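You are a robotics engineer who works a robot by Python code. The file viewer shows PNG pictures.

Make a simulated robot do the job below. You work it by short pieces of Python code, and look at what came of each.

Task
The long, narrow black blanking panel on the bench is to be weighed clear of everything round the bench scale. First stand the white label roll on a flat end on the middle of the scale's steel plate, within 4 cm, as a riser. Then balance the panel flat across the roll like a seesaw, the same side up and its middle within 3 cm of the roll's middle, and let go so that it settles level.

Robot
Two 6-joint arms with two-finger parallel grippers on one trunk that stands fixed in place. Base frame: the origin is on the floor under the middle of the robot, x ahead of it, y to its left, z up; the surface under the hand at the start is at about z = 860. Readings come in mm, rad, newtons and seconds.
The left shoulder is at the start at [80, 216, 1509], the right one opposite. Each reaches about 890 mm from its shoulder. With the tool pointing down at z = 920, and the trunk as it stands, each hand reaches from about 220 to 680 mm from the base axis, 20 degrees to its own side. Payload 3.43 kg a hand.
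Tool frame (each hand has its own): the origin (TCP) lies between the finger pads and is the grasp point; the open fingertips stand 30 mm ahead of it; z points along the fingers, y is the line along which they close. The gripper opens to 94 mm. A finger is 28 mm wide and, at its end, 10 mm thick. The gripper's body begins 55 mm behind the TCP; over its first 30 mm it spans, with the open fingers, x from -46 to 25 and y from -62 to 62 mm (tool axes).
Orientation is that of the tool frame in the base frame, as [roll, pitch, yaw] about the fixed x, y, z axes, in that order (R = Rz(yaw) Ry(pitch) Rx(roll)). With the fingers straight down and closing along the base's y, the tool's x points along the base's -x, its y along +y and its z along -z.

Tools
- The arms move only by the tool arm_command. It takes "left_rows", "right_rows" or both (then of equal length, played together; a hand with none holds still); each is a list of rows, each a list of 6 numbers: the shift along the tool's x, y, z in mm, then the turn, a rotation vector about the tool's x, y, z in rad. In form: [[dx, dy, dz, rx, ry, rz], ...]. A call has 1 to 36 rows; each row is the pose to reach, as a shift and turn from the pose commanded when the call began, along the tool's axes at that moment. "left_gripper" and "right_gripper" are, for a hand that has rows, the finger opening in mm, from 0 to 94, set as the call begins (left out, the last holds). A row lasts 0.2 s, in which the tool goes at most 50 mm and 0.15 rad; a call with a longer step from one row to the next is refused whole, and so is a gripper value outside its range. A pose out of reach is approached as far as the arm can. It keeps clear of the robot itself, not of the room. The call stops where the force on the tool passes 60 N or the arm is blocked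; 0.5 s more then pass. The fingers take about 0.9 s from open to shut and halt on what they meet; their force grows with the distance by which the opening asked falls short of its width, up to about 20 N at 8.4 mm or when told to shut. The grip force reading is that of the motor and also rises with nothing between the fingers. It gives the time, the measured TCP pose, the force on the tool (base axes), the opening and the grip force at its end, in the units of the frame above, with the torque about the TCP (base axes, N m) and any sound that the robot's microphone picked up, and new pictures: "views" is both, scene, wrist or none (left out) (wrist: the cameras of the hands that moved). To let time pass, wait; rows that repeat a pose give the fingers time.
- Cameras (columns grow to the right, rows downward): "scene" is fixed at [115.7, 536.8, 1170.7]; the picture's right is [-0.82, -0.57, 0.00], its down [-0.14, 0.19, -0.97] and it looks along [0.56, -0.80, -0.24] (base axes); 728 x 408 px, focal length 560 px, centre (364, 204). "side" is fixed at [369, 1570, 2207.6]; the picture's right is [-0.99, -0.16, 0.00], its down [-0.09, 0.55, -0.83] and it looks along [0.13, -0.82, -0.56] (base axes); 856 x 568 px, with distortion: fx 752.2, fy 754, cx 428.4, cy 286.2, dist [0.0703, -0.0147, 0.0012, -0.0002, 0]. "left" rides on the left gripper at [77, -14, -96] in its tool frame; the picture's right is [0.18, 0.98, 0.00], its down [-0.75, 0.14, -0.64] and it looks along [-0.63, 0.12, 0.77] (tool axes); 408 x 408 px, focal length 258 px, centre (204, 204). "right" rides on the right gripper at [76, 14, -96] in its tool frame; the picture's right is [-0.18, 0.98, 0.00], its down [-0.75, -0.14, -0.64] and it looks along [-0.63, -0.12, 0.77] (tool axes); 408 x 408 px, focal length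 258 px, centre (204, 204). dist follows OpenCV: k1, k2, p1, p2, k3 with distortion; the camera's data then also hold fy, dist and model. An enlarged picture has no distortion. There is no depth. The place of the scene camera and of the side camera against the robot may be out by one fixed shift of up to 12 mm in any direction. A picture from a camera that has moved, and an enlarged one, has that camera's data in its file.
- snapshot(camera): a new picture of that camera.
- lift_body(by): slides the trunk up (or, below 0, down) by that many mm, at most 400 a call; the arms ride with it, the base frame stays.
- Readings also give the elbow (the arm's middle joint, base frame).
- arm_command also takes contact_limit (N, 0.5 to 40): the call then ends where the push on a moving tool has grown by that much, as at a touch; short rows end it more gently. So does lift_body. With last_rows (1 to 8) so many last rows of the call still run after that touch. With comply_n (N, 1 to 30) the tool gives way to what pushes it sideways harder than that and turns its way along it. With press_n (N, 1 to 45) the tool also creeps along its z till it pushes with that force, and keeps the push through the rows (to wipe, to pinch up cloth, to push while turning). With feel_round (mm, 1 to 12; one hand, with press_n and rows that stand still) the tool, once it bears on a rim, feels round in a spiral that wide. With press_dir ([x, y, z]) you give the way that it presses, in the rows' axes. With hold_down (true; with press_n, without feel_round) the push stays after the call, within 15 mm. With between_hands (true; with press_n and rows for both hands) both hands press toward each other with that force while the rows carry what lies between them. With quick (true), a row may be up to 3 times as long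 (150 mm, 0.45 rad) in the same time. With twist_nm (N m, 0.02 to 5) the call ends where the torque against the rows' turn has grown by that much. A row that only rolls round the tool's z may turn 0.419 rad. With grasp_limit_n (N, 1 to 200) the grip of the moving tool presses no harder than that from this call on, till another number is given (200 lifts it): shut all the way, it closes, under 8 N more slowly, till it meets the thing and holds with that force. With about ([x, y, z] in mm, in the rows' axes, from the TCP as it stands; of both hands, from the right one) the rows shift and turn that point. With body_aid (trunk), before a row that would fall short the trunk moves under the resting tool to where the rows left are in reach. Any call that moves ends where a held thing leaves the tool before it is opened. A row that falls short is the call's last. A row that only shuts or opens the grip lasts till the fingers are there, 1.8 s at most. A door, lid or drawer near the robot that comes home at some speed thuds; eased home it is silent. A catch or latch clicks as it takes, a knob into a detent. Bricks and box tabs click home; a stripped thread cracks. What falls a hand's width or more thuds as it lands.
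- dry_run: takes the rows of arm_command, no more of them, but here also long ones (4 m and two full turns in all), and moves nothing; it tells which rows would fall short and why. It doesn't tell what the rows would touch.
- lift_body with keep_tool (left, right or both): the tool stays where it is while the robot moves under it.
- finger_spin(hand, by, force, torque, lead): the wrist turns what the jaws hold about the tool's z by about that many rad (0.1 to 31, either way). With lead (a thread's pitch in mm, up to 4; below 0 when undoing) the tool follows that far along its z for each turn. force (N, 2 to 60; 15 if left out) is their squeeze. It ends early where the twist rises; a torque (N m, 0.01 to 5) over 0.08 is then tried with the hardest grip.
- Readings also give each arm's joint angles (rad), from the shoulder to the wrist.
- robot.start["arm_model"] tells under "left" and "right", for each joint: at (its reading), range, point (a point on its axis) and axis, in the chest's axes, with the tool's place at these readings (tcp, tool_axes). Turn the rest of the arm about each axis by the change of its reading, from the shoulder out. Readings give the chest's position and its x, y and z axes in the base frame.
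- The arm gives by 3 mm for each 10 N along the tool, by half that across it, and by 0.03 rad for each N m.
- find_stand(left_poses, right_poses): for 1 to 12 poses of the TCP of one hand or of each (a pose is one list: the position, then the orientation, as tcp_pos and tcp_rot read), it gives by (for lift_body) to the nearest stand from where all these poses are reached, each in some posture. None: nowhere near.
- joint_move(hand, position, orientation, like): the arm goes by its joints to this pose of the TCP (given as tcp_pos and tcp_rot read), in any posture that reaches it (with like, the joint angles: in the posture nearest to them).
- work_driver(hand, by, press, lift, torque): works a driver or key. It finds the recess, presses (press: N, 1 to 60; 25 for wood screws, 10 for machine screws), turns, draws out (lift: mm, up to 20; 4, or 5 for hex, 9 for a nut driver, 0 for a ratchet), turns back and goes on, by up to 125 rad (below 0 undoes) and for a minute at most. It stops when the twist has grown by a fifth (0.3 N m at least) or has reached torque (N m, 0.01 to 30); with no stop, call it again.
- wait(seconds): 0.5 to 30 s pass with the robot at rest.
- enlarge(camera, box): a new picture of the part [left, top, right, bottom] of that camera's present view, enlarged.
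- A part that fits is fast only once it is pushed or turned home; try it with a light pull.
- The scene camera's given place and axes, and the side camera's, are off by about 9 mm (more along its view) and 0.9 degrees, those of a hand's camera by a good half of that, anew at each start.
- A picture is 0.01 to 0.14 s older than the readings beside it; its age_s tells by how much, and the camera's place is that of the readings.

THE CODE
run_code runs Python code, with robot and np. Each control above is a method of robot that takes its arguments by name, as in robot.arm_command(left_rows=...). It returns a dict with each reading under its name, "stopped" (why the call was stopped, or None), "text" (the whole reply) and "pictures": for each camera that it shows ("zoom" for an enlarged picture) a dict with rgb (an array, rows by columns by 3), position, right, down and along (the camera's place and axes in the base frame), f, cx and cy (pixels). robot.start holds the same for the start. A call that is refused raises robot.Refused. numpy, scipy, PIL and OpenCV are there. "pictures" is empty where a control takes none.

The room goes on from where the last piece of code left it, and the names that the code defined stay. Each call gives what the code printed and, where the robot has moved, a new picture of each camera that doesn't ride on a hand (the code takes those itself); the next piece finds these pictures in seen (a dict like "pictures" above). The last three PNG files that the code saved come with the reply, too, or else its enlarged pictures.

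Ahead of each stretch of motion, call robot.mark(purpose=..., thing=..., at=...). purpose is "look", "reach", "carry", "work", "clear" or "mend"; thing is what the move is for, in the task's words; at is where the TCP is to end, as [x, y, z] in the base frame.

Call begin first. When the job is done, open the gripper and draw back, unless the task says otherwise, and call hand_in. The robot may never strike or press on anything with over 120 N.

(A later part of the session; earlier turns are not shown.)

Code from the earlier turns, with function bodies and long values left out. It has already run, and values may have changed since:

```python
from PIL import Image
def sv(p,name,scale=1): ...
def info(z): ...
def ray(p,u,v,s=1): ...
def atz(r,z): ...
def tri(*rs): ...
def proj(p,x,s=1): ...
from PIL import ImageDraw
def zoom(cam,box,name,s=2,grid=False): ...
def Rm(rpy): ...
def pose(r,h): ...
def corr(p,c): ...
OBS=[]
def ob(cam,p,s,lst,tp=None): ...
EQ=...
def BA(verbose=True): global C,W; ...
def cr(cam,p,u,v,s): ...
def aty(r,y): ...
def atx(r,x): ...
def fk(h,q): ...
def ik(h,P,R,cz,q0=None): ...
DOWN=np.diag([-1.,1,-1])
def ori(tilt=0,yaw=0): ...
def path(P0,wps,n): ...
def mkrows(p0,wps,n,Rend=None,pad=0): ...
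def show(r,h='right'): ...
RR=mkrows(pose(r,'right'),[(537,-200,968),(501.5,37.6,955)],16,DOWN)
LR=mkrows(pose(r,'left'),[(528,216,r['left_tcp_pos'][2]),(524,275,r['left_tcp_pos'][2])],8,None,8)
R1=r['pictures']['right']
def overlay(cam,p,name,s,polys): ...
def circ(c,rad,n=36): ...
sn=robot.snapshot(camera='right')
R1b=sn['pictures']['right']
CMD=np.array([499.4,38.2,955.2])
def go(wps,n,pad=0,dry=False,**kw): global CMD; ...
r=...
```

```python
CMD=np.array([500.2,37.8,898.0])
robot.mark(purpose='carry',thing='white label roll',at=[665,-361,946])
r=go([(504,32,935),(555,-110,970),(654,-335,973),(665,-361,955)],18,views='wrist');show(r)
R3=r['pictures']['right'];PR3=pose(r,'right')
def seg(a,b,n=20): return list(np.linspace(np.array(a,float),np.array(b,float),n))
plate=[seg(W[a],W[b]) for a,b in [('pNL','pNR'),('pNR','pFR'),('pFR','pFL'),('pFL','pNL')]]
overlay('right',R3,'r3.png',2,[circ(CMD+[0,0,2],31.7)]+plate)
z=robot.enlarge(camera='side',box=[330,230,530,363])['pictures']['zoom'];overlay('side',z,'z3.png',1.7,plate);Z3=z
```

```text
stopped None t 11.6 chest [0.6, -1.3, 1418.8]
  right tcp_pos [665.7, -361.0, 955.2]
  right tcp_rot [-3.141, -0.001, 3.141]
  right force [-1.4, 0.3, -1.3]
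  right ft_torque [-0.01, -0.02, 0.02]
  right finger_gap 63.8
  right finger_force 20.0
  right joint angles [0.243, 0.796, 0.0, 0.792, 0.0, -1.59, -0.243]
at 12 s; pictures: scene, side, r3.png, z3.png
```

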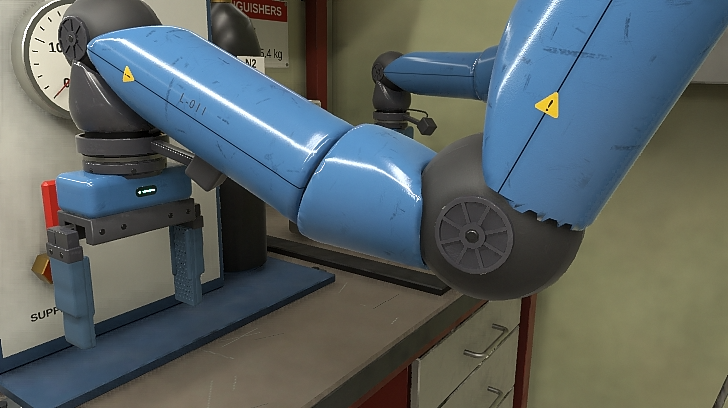

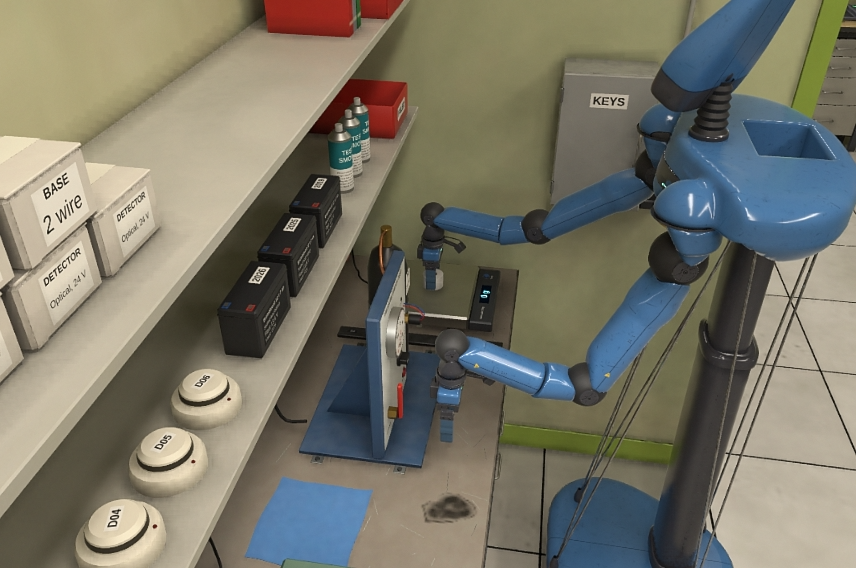

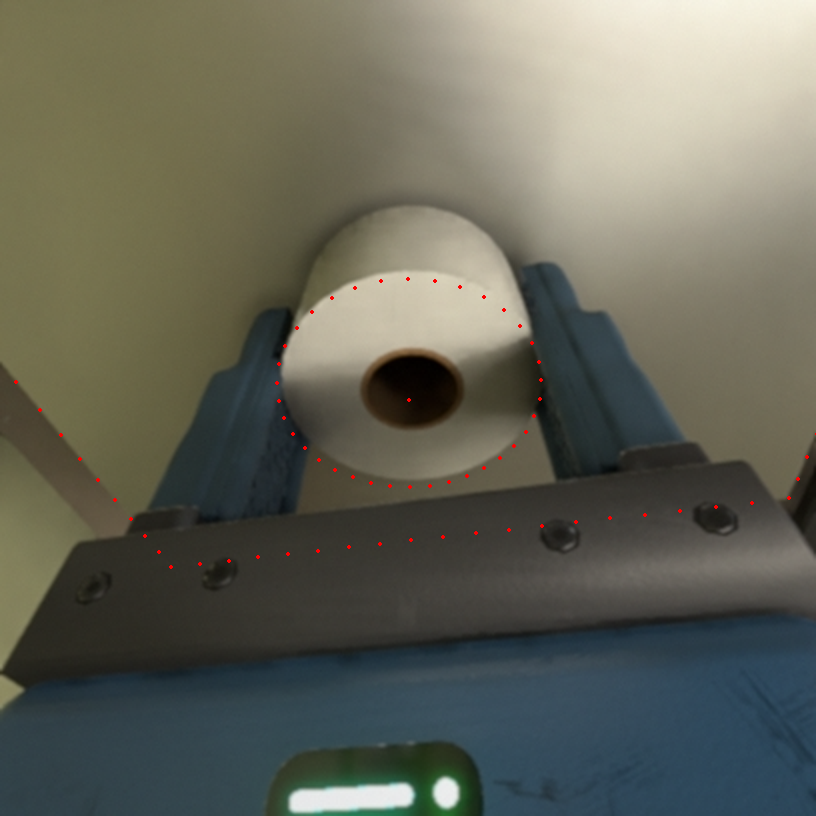

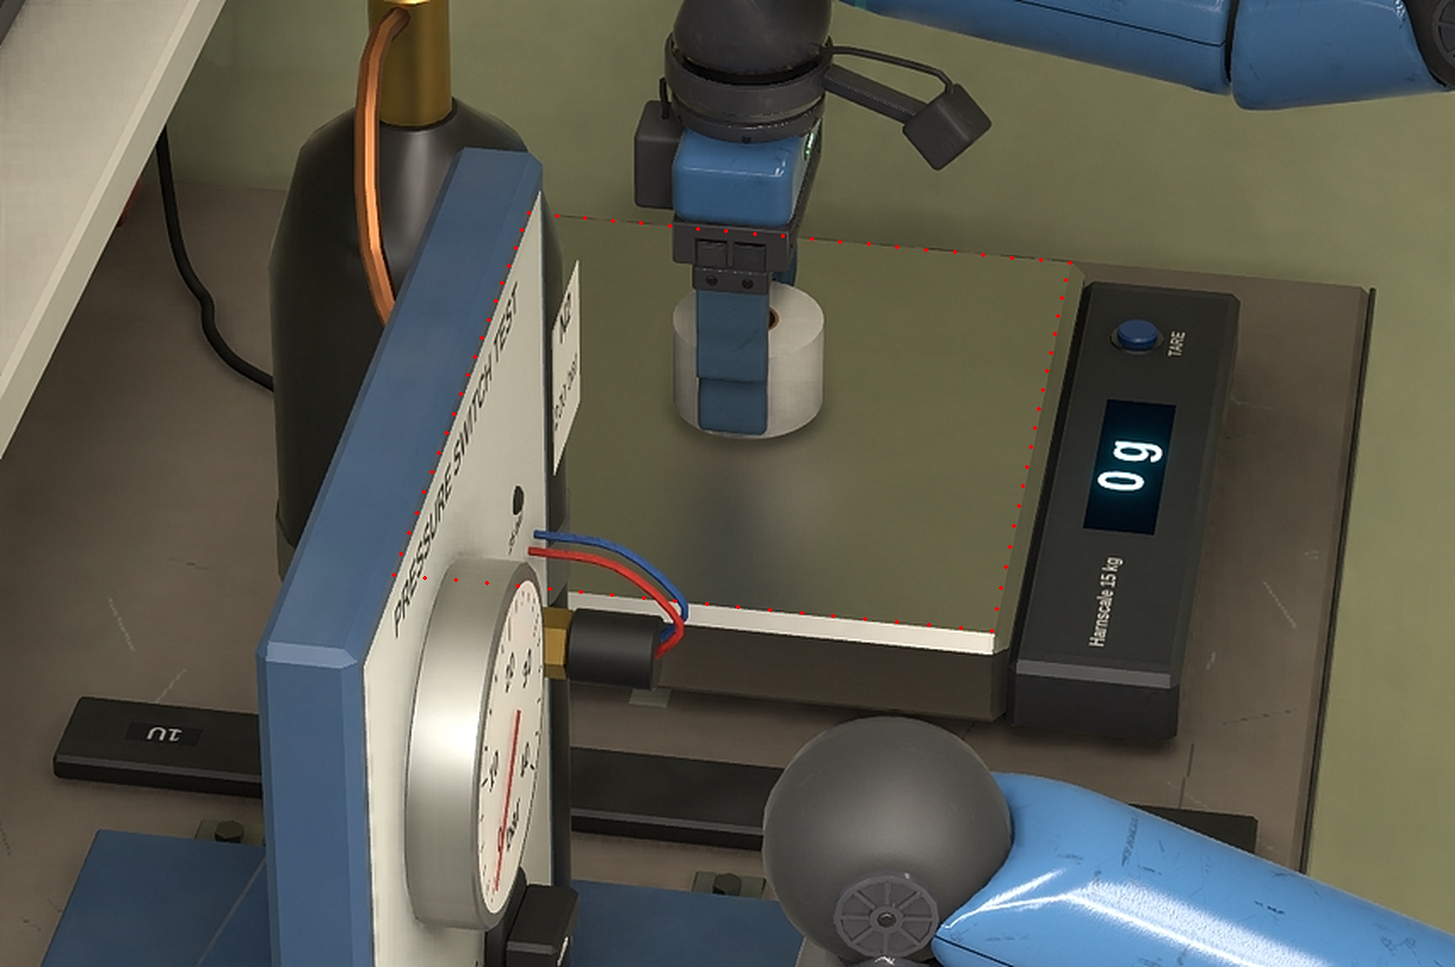

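```python
robot.mark(purpose='carry',thing='white label roll',at=[665,-361,946])
r=robot.arm_command(right_rows=[[0,0,float(d),0,0,0] for d in (3,5.5,7,8,9,10,11,12,13)],contact_limit=2.5);print(r['text'])
z=zoom('side',[390,240,533,335],'z4.png',1.3)
```

```text
time_s: 13.1
left_tcp_pos: [523.9, 275.7, 978.8]
left_tcp_rot: [-3.14, 0.002, -3.141]
left_force: [0.7, 0.1, 0.2]
left_ft_torque: [-0.02, -0.01, 0.0]
left_finger_gap: 94.2
left_finger_force: 0.1
left_joint angles: [0.134, 0.302, 0.0, 1.703, 0.0, -2.004, -0.134]
left_elbow: [223.3, 233.5, 1082.7]
right_tcp_pos: [664.8, -360.9, 949.0]
right_tcp_rot: [-3.141, -0.001, 3.141]
right_force: [-0.9, -0.3, -0.3]
right_ft_torque: [0.02, 0.0, 0.0]
right_finger_gap: 63.8
right_finger_force: 20.3
right_joint angles: [0.244, 0.801, 0.0, 0.763, 0.0, -1.566, -0.244]
right_elbow: [358.8, -285.6, 1191.7]
right joints allow a turn about the tool's z of: [3.142, -2.618]
trunk travel left (down, up): [-750.0, 90.0]
chest position: [0.8, -1.3, 1418.7]
chest axes: [[1.0, 0.0, -0.0005], [0.0, 1.0, 0.0001], [0.0005, -0.0001, 1.0]]
stopped in row 5 (right hand): the force on the tool changed by as much as was asked; the commanded pose now lies on the row's line, as far along as the tool got
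at 13 s; pictures: scene, side, z4.png
```

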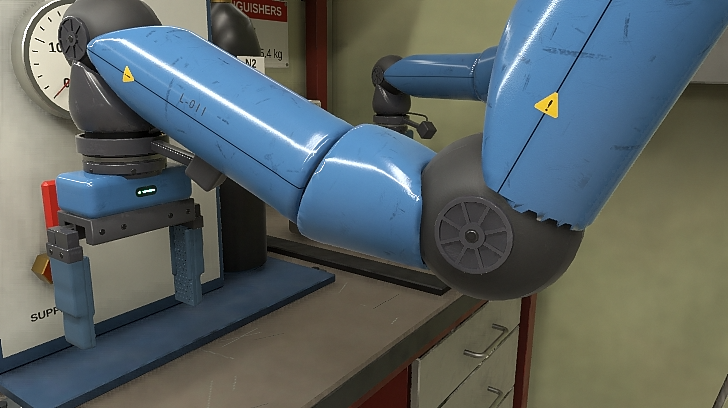

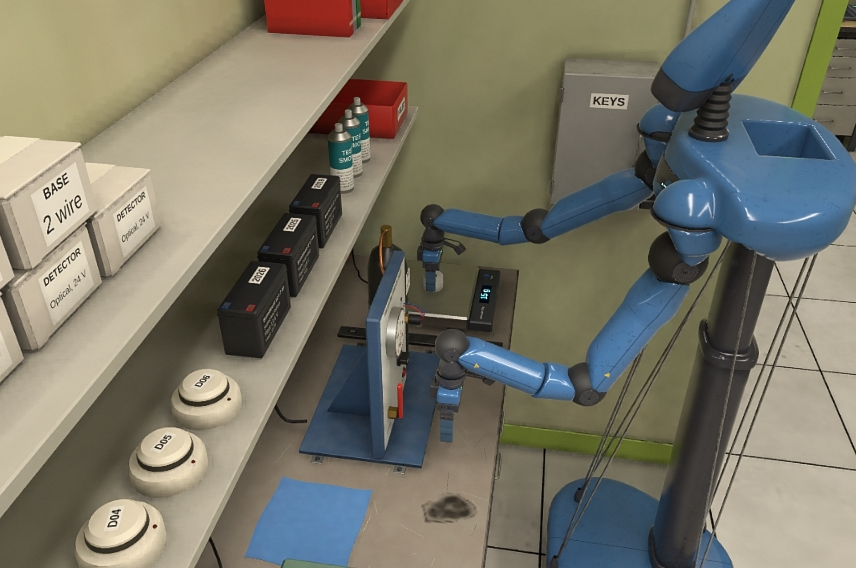

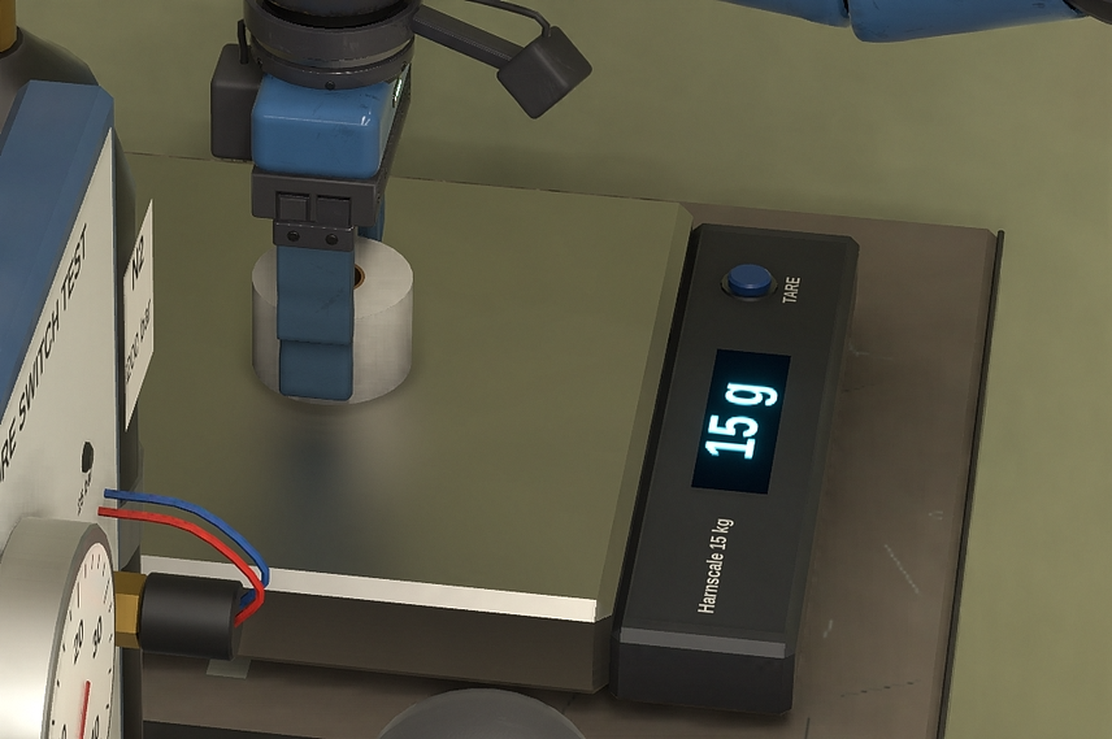

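```python
CMD=np.array([665.0,-361,948.8])
print(go([(665,-361,996)],4,dry=True))
robot.mark(purpose='clear',thing='white label roll',at=[665,-361,996])
r=robot.arm_command(right_rows=[[0]*6],right_gripper=77);show(r)
assert r['right_finger_gap']>73
r=go([(665,-361,996)],4,views='wrist');show(r)
R4=r['pictures']['right'];PR4=pose(r,'right')
overlay('right',R4,'r4.png',2,[circ((665,-361,950.5),31.7)]+plate)
robot.mark(purpose='reach',thing='black blanking panel',at=[669.5,-143,892])
print(go([(665,-290,997),(669,-158,975),(669.5,-143,930)],10,dry=True))
r=go([(665,-290,997),(669,-158,975),(669.5,-143,930)],11,views='wrist');show(r)
R5=r['pictures']['right'];PR5=pose(r,'right')
pan=[seg((430.5,-160.5,872),(909,-163.8,872),49),seg((430.5,-121,872),(909,-124.6,872),49)]
overlay('right',R5,'r5.png',2,pan+plate)
Z5=zoom('side',[325,250,525,383],'z5.png',1.7)
```

```text
every row is in reach
stopped None t 13.8 chest [0.5, -1.2, 1418.8]
  right tcp_pos [664.9, -360.7, 947.5]
  right tcp_rot [-3.141, -0.001, 3.141]
  right force [-0.5, -0.2, -0.4]
  right ft_torque [0.02, -0.02, -0.03]
  right finger_gap 77.1
  right finger_force 0.0
  right joint angles [0.243, 0.799, 0.0, 0.764, 0.0, -1.566, -0.243]
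stopped None t 15.0 chest [0.6, -1.2, 1418.8]
  right tcp_pos [664.9, -361.5, 996.0]
  right tcp_rot [-3.141, 0.001, 3.141]
  right force [-0.2, 0.2, 0.7]
  right ft_torque [0.0, 0.0, 0.01]
  right finger_gap 77.1
  right finger_force 0.0
  right joint angles [0.244, 0.789, 0.0, 0.932, 0.0, -1.723, -0.244]
every row is in reach
stopped None t 17.6 chest [0.5, -0.9, 1418.8]
  right tcp_pos [669.3, -141.7, 931.6]
  right tcp_rot [-3.141, -0.001, 3.141]
  right force [-0.6, 0.5, -0.1]
  right ft_torque [-0.02, -0.03, 0.02]
  right finger_gap 77.1
  right finger_force 0.1
  right joint angles [-0.124, 0.764, 0.0, 0.773, 0.0, -1.541, 0.126]
at 18 s; pictures: scene, side, r4.png, r5.png, z5.png
```

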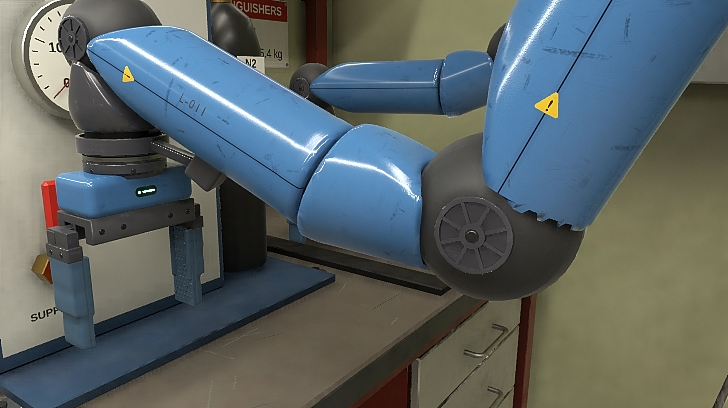

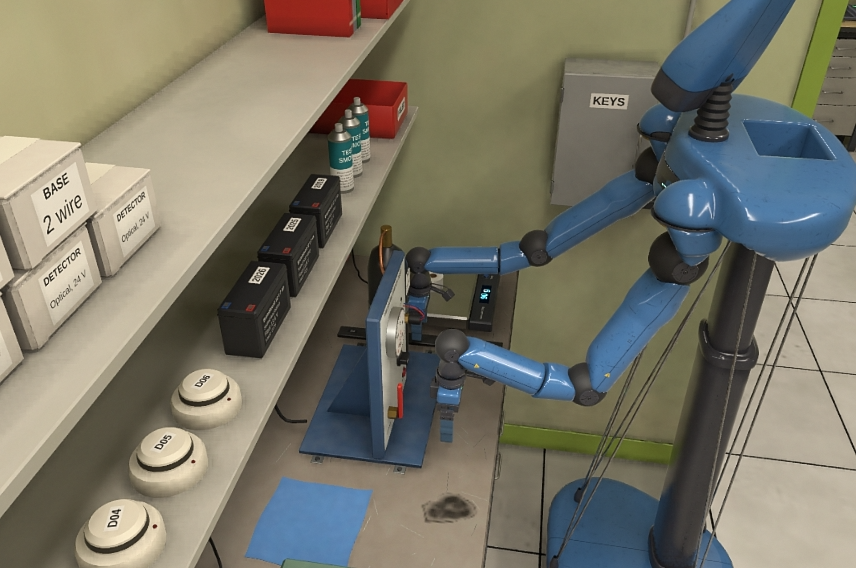

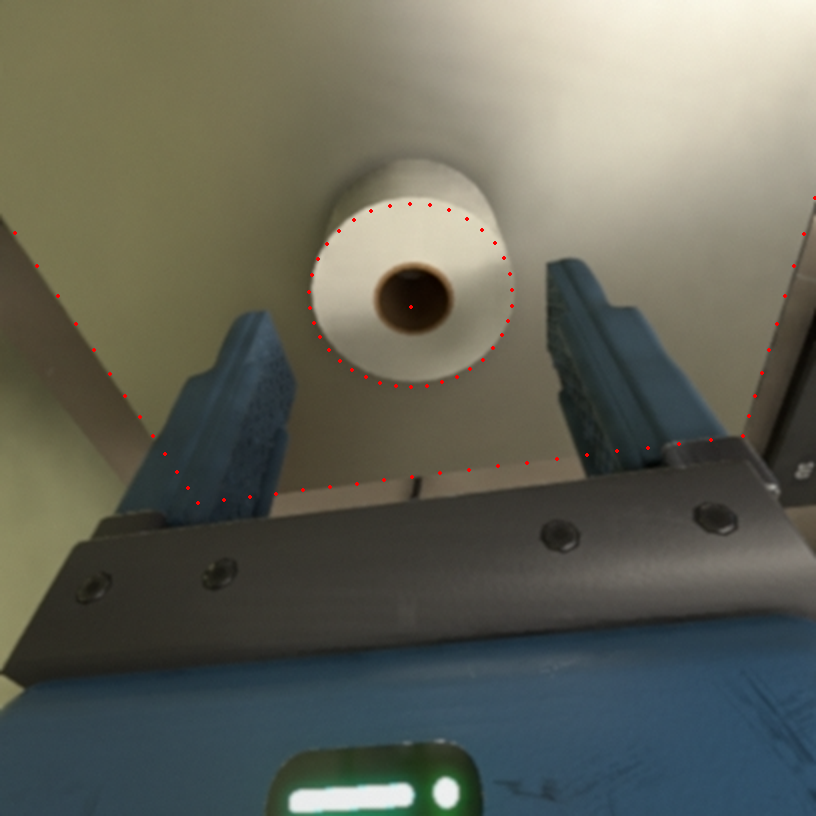

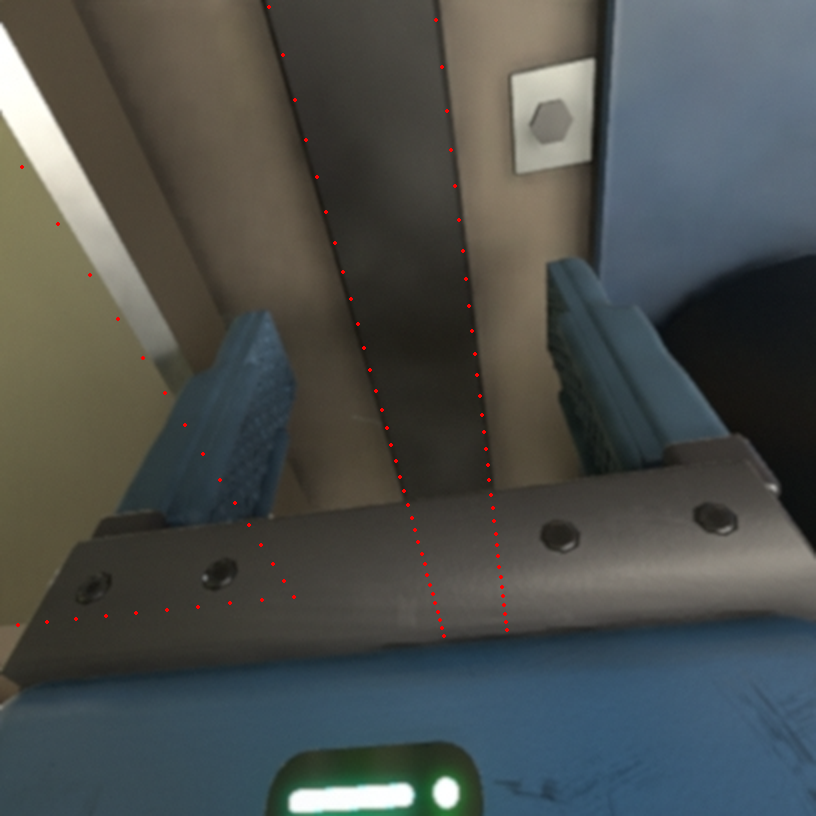

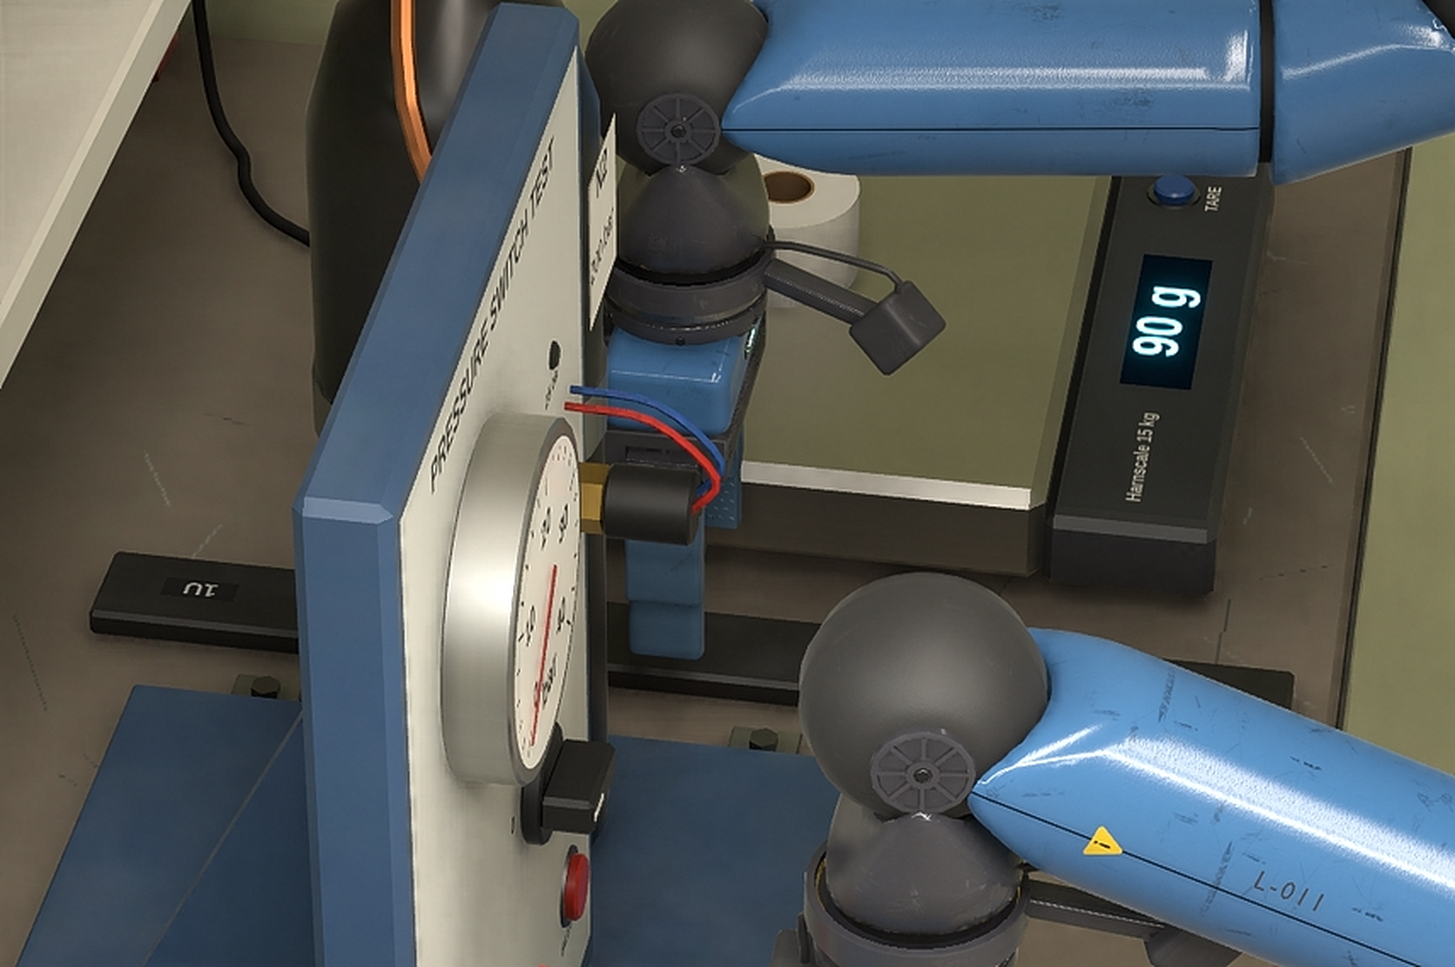

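```python
print('finger check',atz(cr('side',Z5,666,657,1.7),901),'roll',atz(cr('side',Z5,786,186,1.7),950.5))
robot.mark(purpose='reach',thing='black blanking panel',at=[669.5,-143,891.5])
print(go([(669.5,-143,891.5)],5,dry=True))
r=go([(669.5,-143,891.5)],5,contact_limit=6);show(r)
if r['stopped'] is None:
    r=robot.arm_command(right_rows=[[0]*6],right_gripper=30,views='wrist');show(r)
    R6=r['pictures']['right'];overlay('right',R6,'r6.png',2,pan)
Z6=zoom('scene',[250,200,460,318],'z6.png',1.5)
```

```text
finger check [668.883 -91.826 901.   ] roll [ 663.462 -357.899  950.5  ]
every row is in reach
stopped None t 19.6 chest [0.6, -1.1, 1418.8]
  right tcp_pos [667.9, -142.8, 892.0]
  right tcp_rot [-3.141, -0.001, 3.141]
  right force [0.9, 0.0, 0.0]
  right ft_torque [-0.01, -0.02, -0.02]
  right finger_gap 77.1
  right finger_force 0.1
  right joint angles [-0.122, 0.819, 0.0, 0.545, 0.0, -1.365, 0.122]
stopped None t 20.6 chest [0.3, -1.1, 1418.8]
  right tcp_pos [668.2, -142.8, 892.0]
  right tcp_rot [-3.141, -0.003, 3.141]
  right force [0.5, 0.9, 1.1]
  right ft_torque [-0.02, 0.0, 0.0]
  right finger_gap 43.4
  right finger_force 20.0
  right joint angles [-0.122, 0.826, 0.0, 0.532, 0.0, -1.36, 0.122]
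at 21 s; pictures: scene, side, r6.png, z6.png
```

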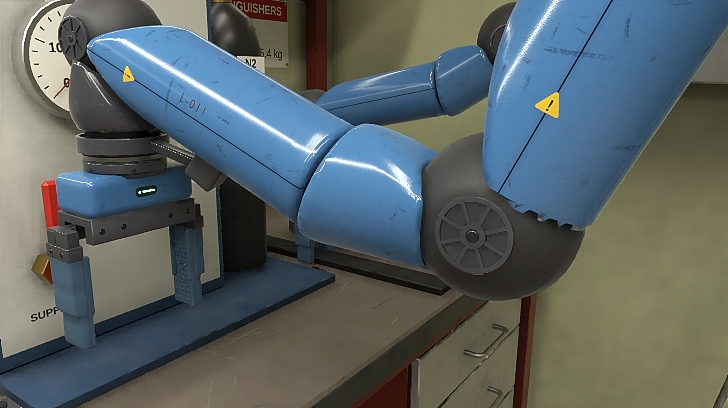

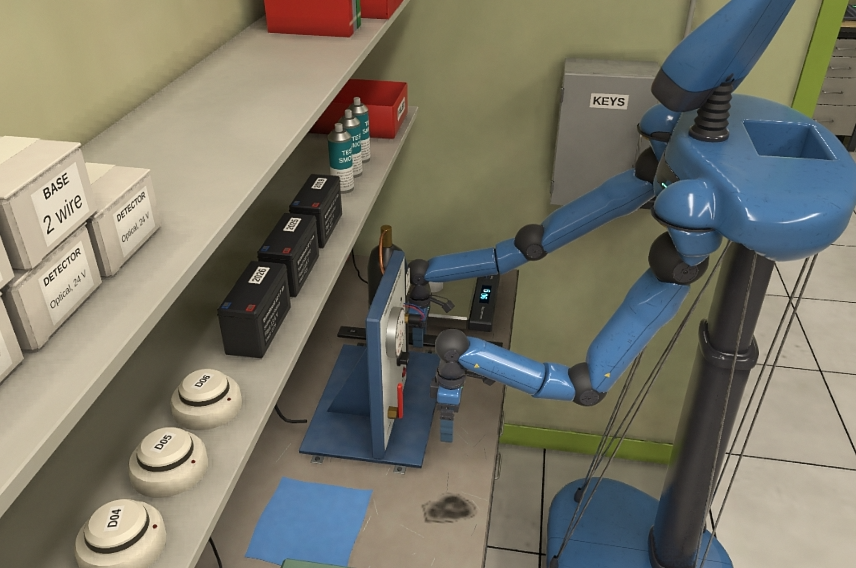

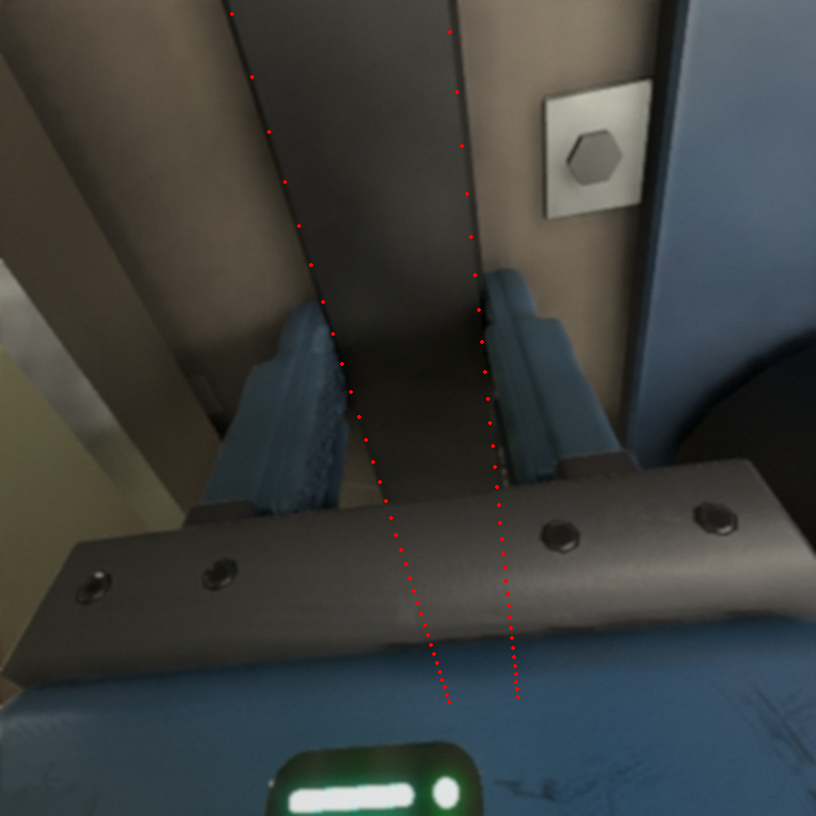

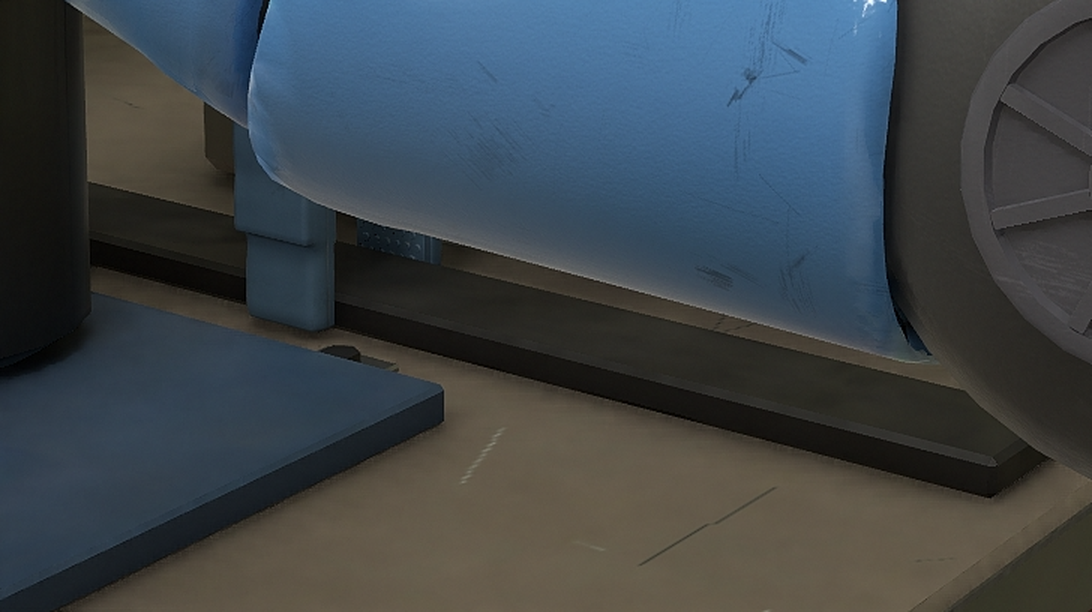

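```python
robot.mark(purpose='carry',thing='black blanking panel',at=[663,-360.5,982])
r=go([(669.5,-143,922)],4,pad=2,views='wrist');show(r)
Z7=zoom('side',[325,250,525,383],'z7.png',1.7)
pan2=[[p+[0,0,30.5] for p in s_] for s_ in pan]
overlay('side',Z7,'z7.png',1.7,pan2);overlay('right',r['pictures']['right'],'r7.png',2,pan2)
print(go([(668,-160,975),(666,-240,1005),(664,-335,1002),(663.5,-360.5,992)],14,dry=True))
```

```text
stopped None t 21.9 chest [0.6, -1.2, 1418.8]
  right tcp_pos [670.6, -141.5, 922.0]
  right tcp_rot [-3.141, -0.003, 3.141]
  right force [0.5, 0.0, -0.9]
  right ft_torque [0.01, 0.01, 0.0]
  right finger_gap 43.5
  right finger_force 0.1
  right joint angles [-0.124, 0.777, 0.0, 0.726, 0.0, -1.506, 0.124]
every row is in reach
at 22 s; pictures: scene, side, z7.png, r7.png
```

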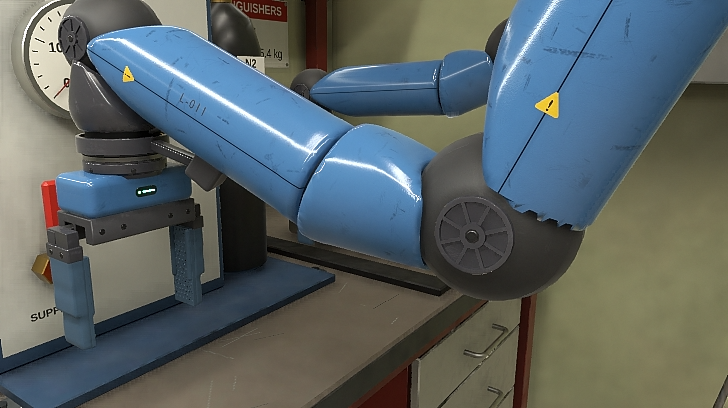

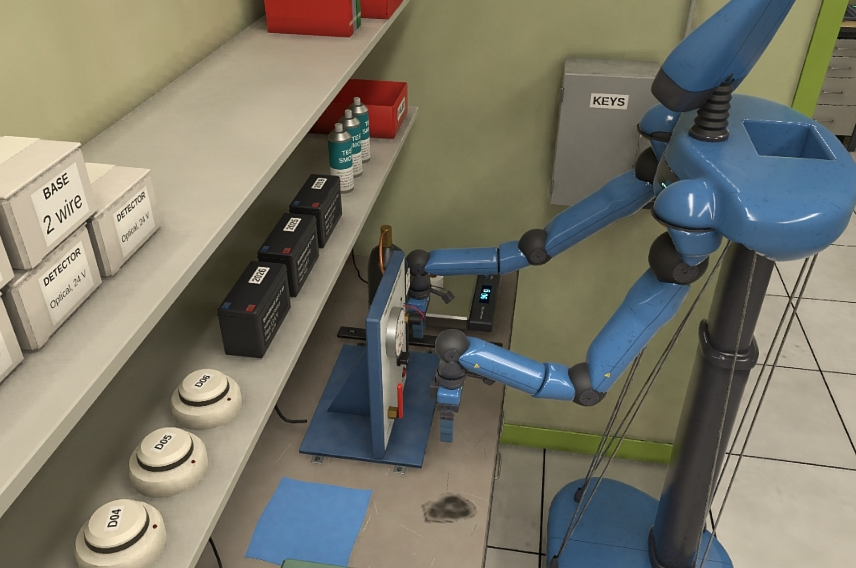

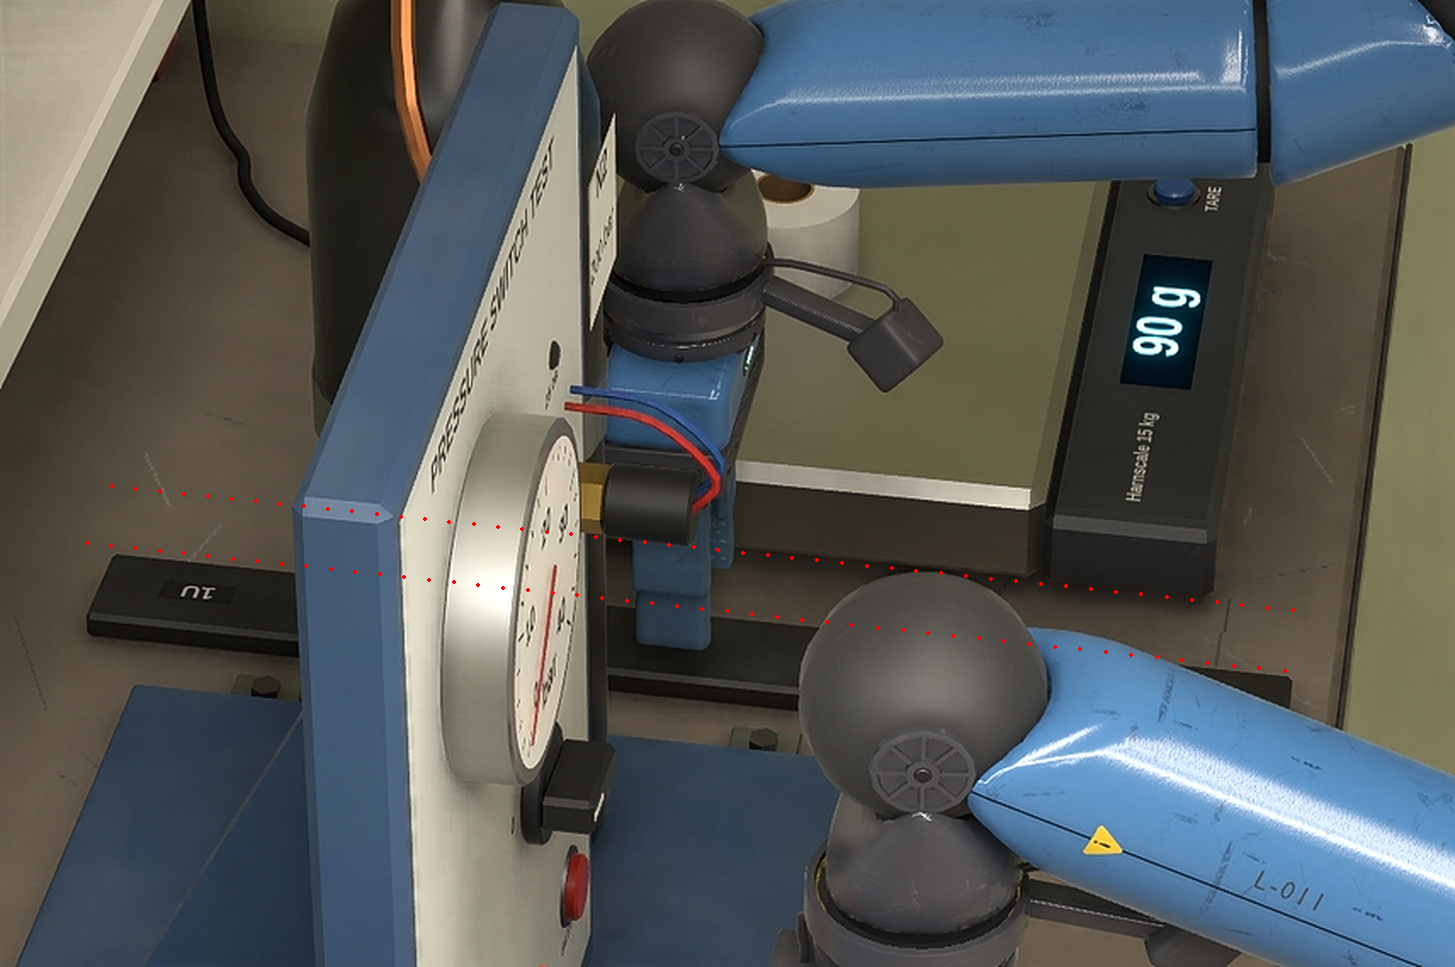

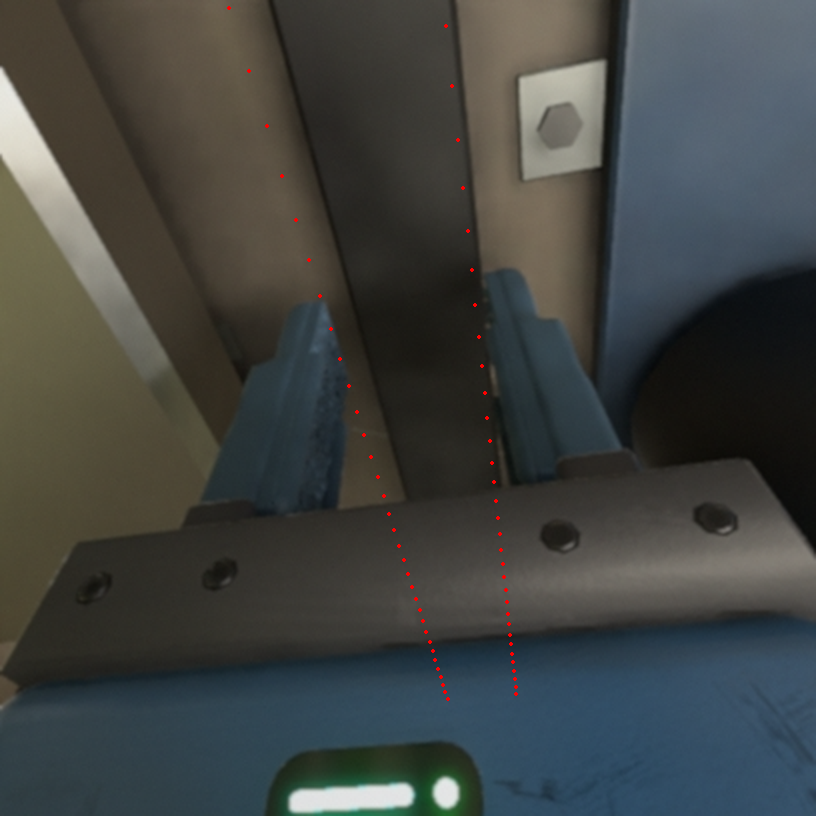

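```python
print(r['text'])
w=robot.wait(seconds=0.5);print(w['text'])
Z8=zoom('scene',[250,200,460,318],'z8.png',1.5)
R8=robot.snapshot(camera='right')['pictures']['right'];overlay('right',R8,'r8.png',2,pan)
```

```text
time_s: 21.9
left_tcp_pos: [523.9, 275.8, 978.8]
left_tcp_rot: [-3.14, 0.002, -3.141]
left_force: [-0.7, 0.3, 0.7]
left_mean force: [0.18, 0.12, -0.09]
left_ft_torque: [-0.01, 0.0, 0.04]
left_finger_gap: 94.2
left_finger_force: 0.0
left_joint angles: [0.134, 0.302, 0.0, 1.703, 0.0, -2.004, -0.134]
left_elbow: [223.3, 233.5, 1082.7]
right_tcp_pos: [670.6, -141.5, 922.0]
right_tcp_rot: [-3.141, -0.003, 3.141]
right_force: [0.5, 0.0, -0.9]
right_mean force: [-0.38, 0.16, 0.85]
right_ft_torque: [0.01, 0.01, 0.0]
right_finger_gap: 43.5
right_finger_force: 0.1
right_joint angles: [-0.124, 0.777, 0.0, 0.726, 0.0, -1.506, 0.124]
right_elbow: [355.9, -183.0, 1187.4]
right joints allow a turn about the tool's z of: [2.793, -3.142]
trunk travel left (down, up): [-750.0, 90.0]
chest position: [0.6, -1.2, 1418.8]
chest axes: [[1.0, 0.0, -0.0004], [0.0, 1.0, 0.0], [0.0004, 0.0, 1.0]]
time_s: 22.7
left_tcp_pos: [523.8, 275.8, 978.8]
left_tcp_rot: [-3.14, 0.002, -3.141]
left_force: [-1.0, 0.0, -0.3]
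left_mean force: [0.3, -0.16, 0.33]
left_ft_torque: [-0.01, 0.0, 0.03]
left_finger_gap: 94.2
left_finger_force: 0.1
left_joint angles: [0.134, 0.302, 0.0, 1.703, 0.0, -2.004, -0.134]
left_elbow: [223.3, 233.5, 1082.7]
right_tcp_pos: [670.7, -141.5, 922.1]
right_tcp_rot: [-3.141, -0.003, 3.141]
right_force: [0.3, -0.7, -0.8]
right_mean force: [0.5, 0.15, 0.11]
right_ft_torque: [-0.01, 0.0, 0.0]
right_finger_gap: 29.4
right_finger_force: 0.2
right_joint angles: [-0.124, 0.777, 0.0, 0.726, 0.0, -1.506, 0.124]
right_elbow: [355.9, -183.0, 1187.4]
trunk travel left (down, up): [-750.0, 90.0]
chest position: [0.5, -1.2, 1418.8]
chest axes: [[1.0, 0.0, -0.0003], [0.0, 1.0, 0.0], [0.0003, 0.0, 1.0]]
at 23 s; pictures: scene, side, z8.png, r8.png
```

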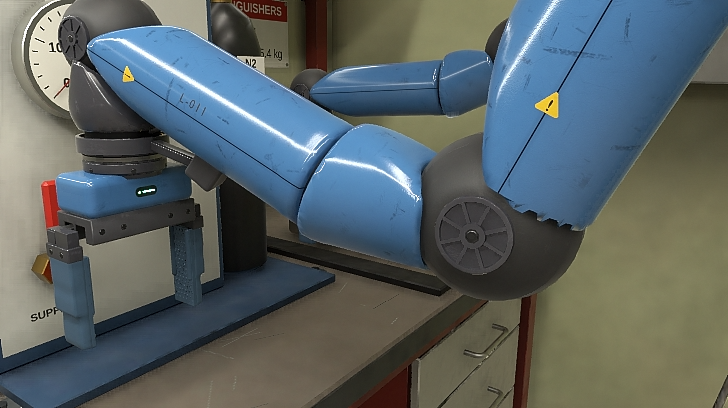

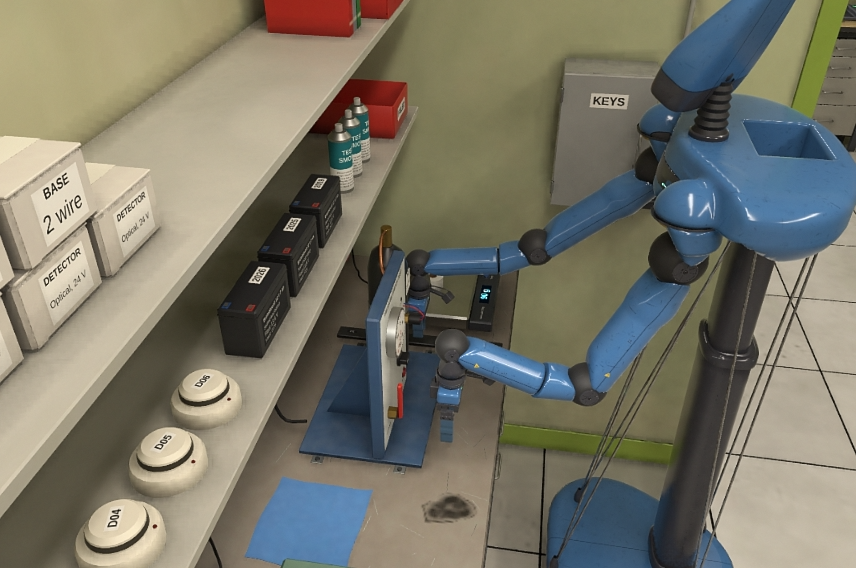

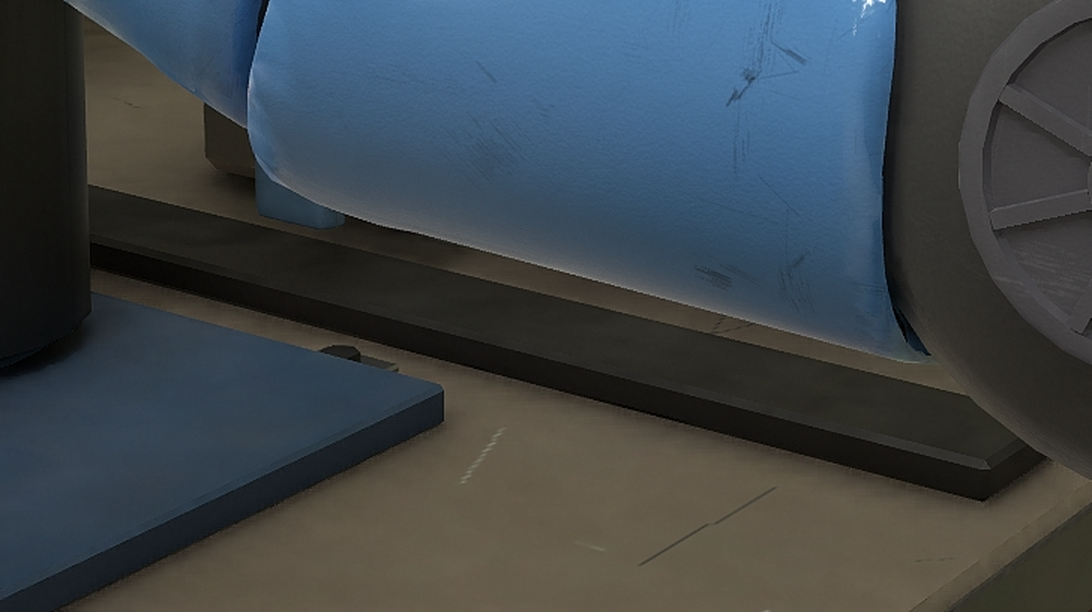

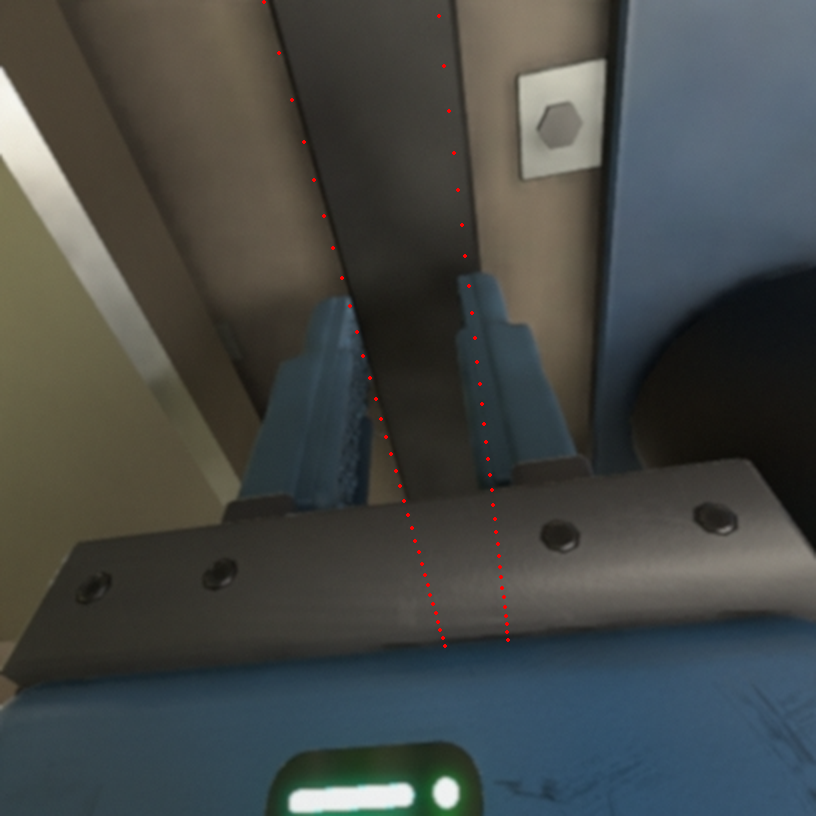

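```python
e=[atz(cr('right',R8,u,v,2),870) for u,v in [(270,0),(456,0),(345,272),(481,272)]];print(e)
print('ends',atz(cr('side',Z7,113,556,1.7),872),atz(cr('side',Z7,1290,678,1.7),872))
yc=(e[2][1]+e[3][1])/2;print(yc)
robot.mark(purpose='mend',thing='black blanking panel',at=[671,round(yc,1),891])
rows=[[0.]*6]+mkrows((CMD,DOWN),[(671,yc-0.5,891)],5)
r=robot.arm_command(right_rows=rows,right_gripper=66,contact_limit=5);show(r)
CMD=np.array([671,yc-0.5,891]) if r['stopped'] is None else np.array(r['right_tcp_pos'])
if r['right_tcp_pos'][2]<894:
    r=robot.arm_command(right_rows=[[0]*6],right_gripper=0,views='wrist');show(r)
    sv(r['pictures']['right'],'r9.png',2)
Z9=zoom('scene',[250,215,372,283],'z9.png',1.5)
```

```text
[array([ 589.795, -160.623,  870.   ]), array([ 597.754, -117.781,  870.   ]), array([ 658.839, -160.964,  870.   ]), array([ 666.734, -118.385,  870.   ])]
ends [ 908.837 -157.426  872.   ] [ 429.602 -156.594  872.   ]
-139.67435659201882
stopped None t 25.0 chest [0.7, -1.1, 1418.8]
  right tcp_pos [670.3, -139.8, 892.6]
  right tcp_rot [-3.141, -0.001, 3.141]
  right force [0.6, 0.0, 0.0]
  right ft_torque [-0.02, 0.0, -0.01]
  right finger_gap 65.7
  right finger_force 0.1
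  right joint angles [-0.127, 0.845, 0.0, 0.492, 0.0, -1.34, 0.127]
stopped None t 26.2 chest [0.2, -1.1, 1418.8]
  right tcp_pos [670.1, -139.7, 892.9]
  right tcp_rot [-3.141, -0.001, 3.141]
  right force [-0.1, -0.1, 2.0]
  right ft_torque [0.0, 0.02, -0.02]
  right finger_gap 43.4
  right finger_force 19.9
  right joint angles [-0.127, 0.845, 0.0, 0.492, 0.0, -1.339, 0.127]
at 26 s; pictures: scene, side, r9.png, z9.png
```

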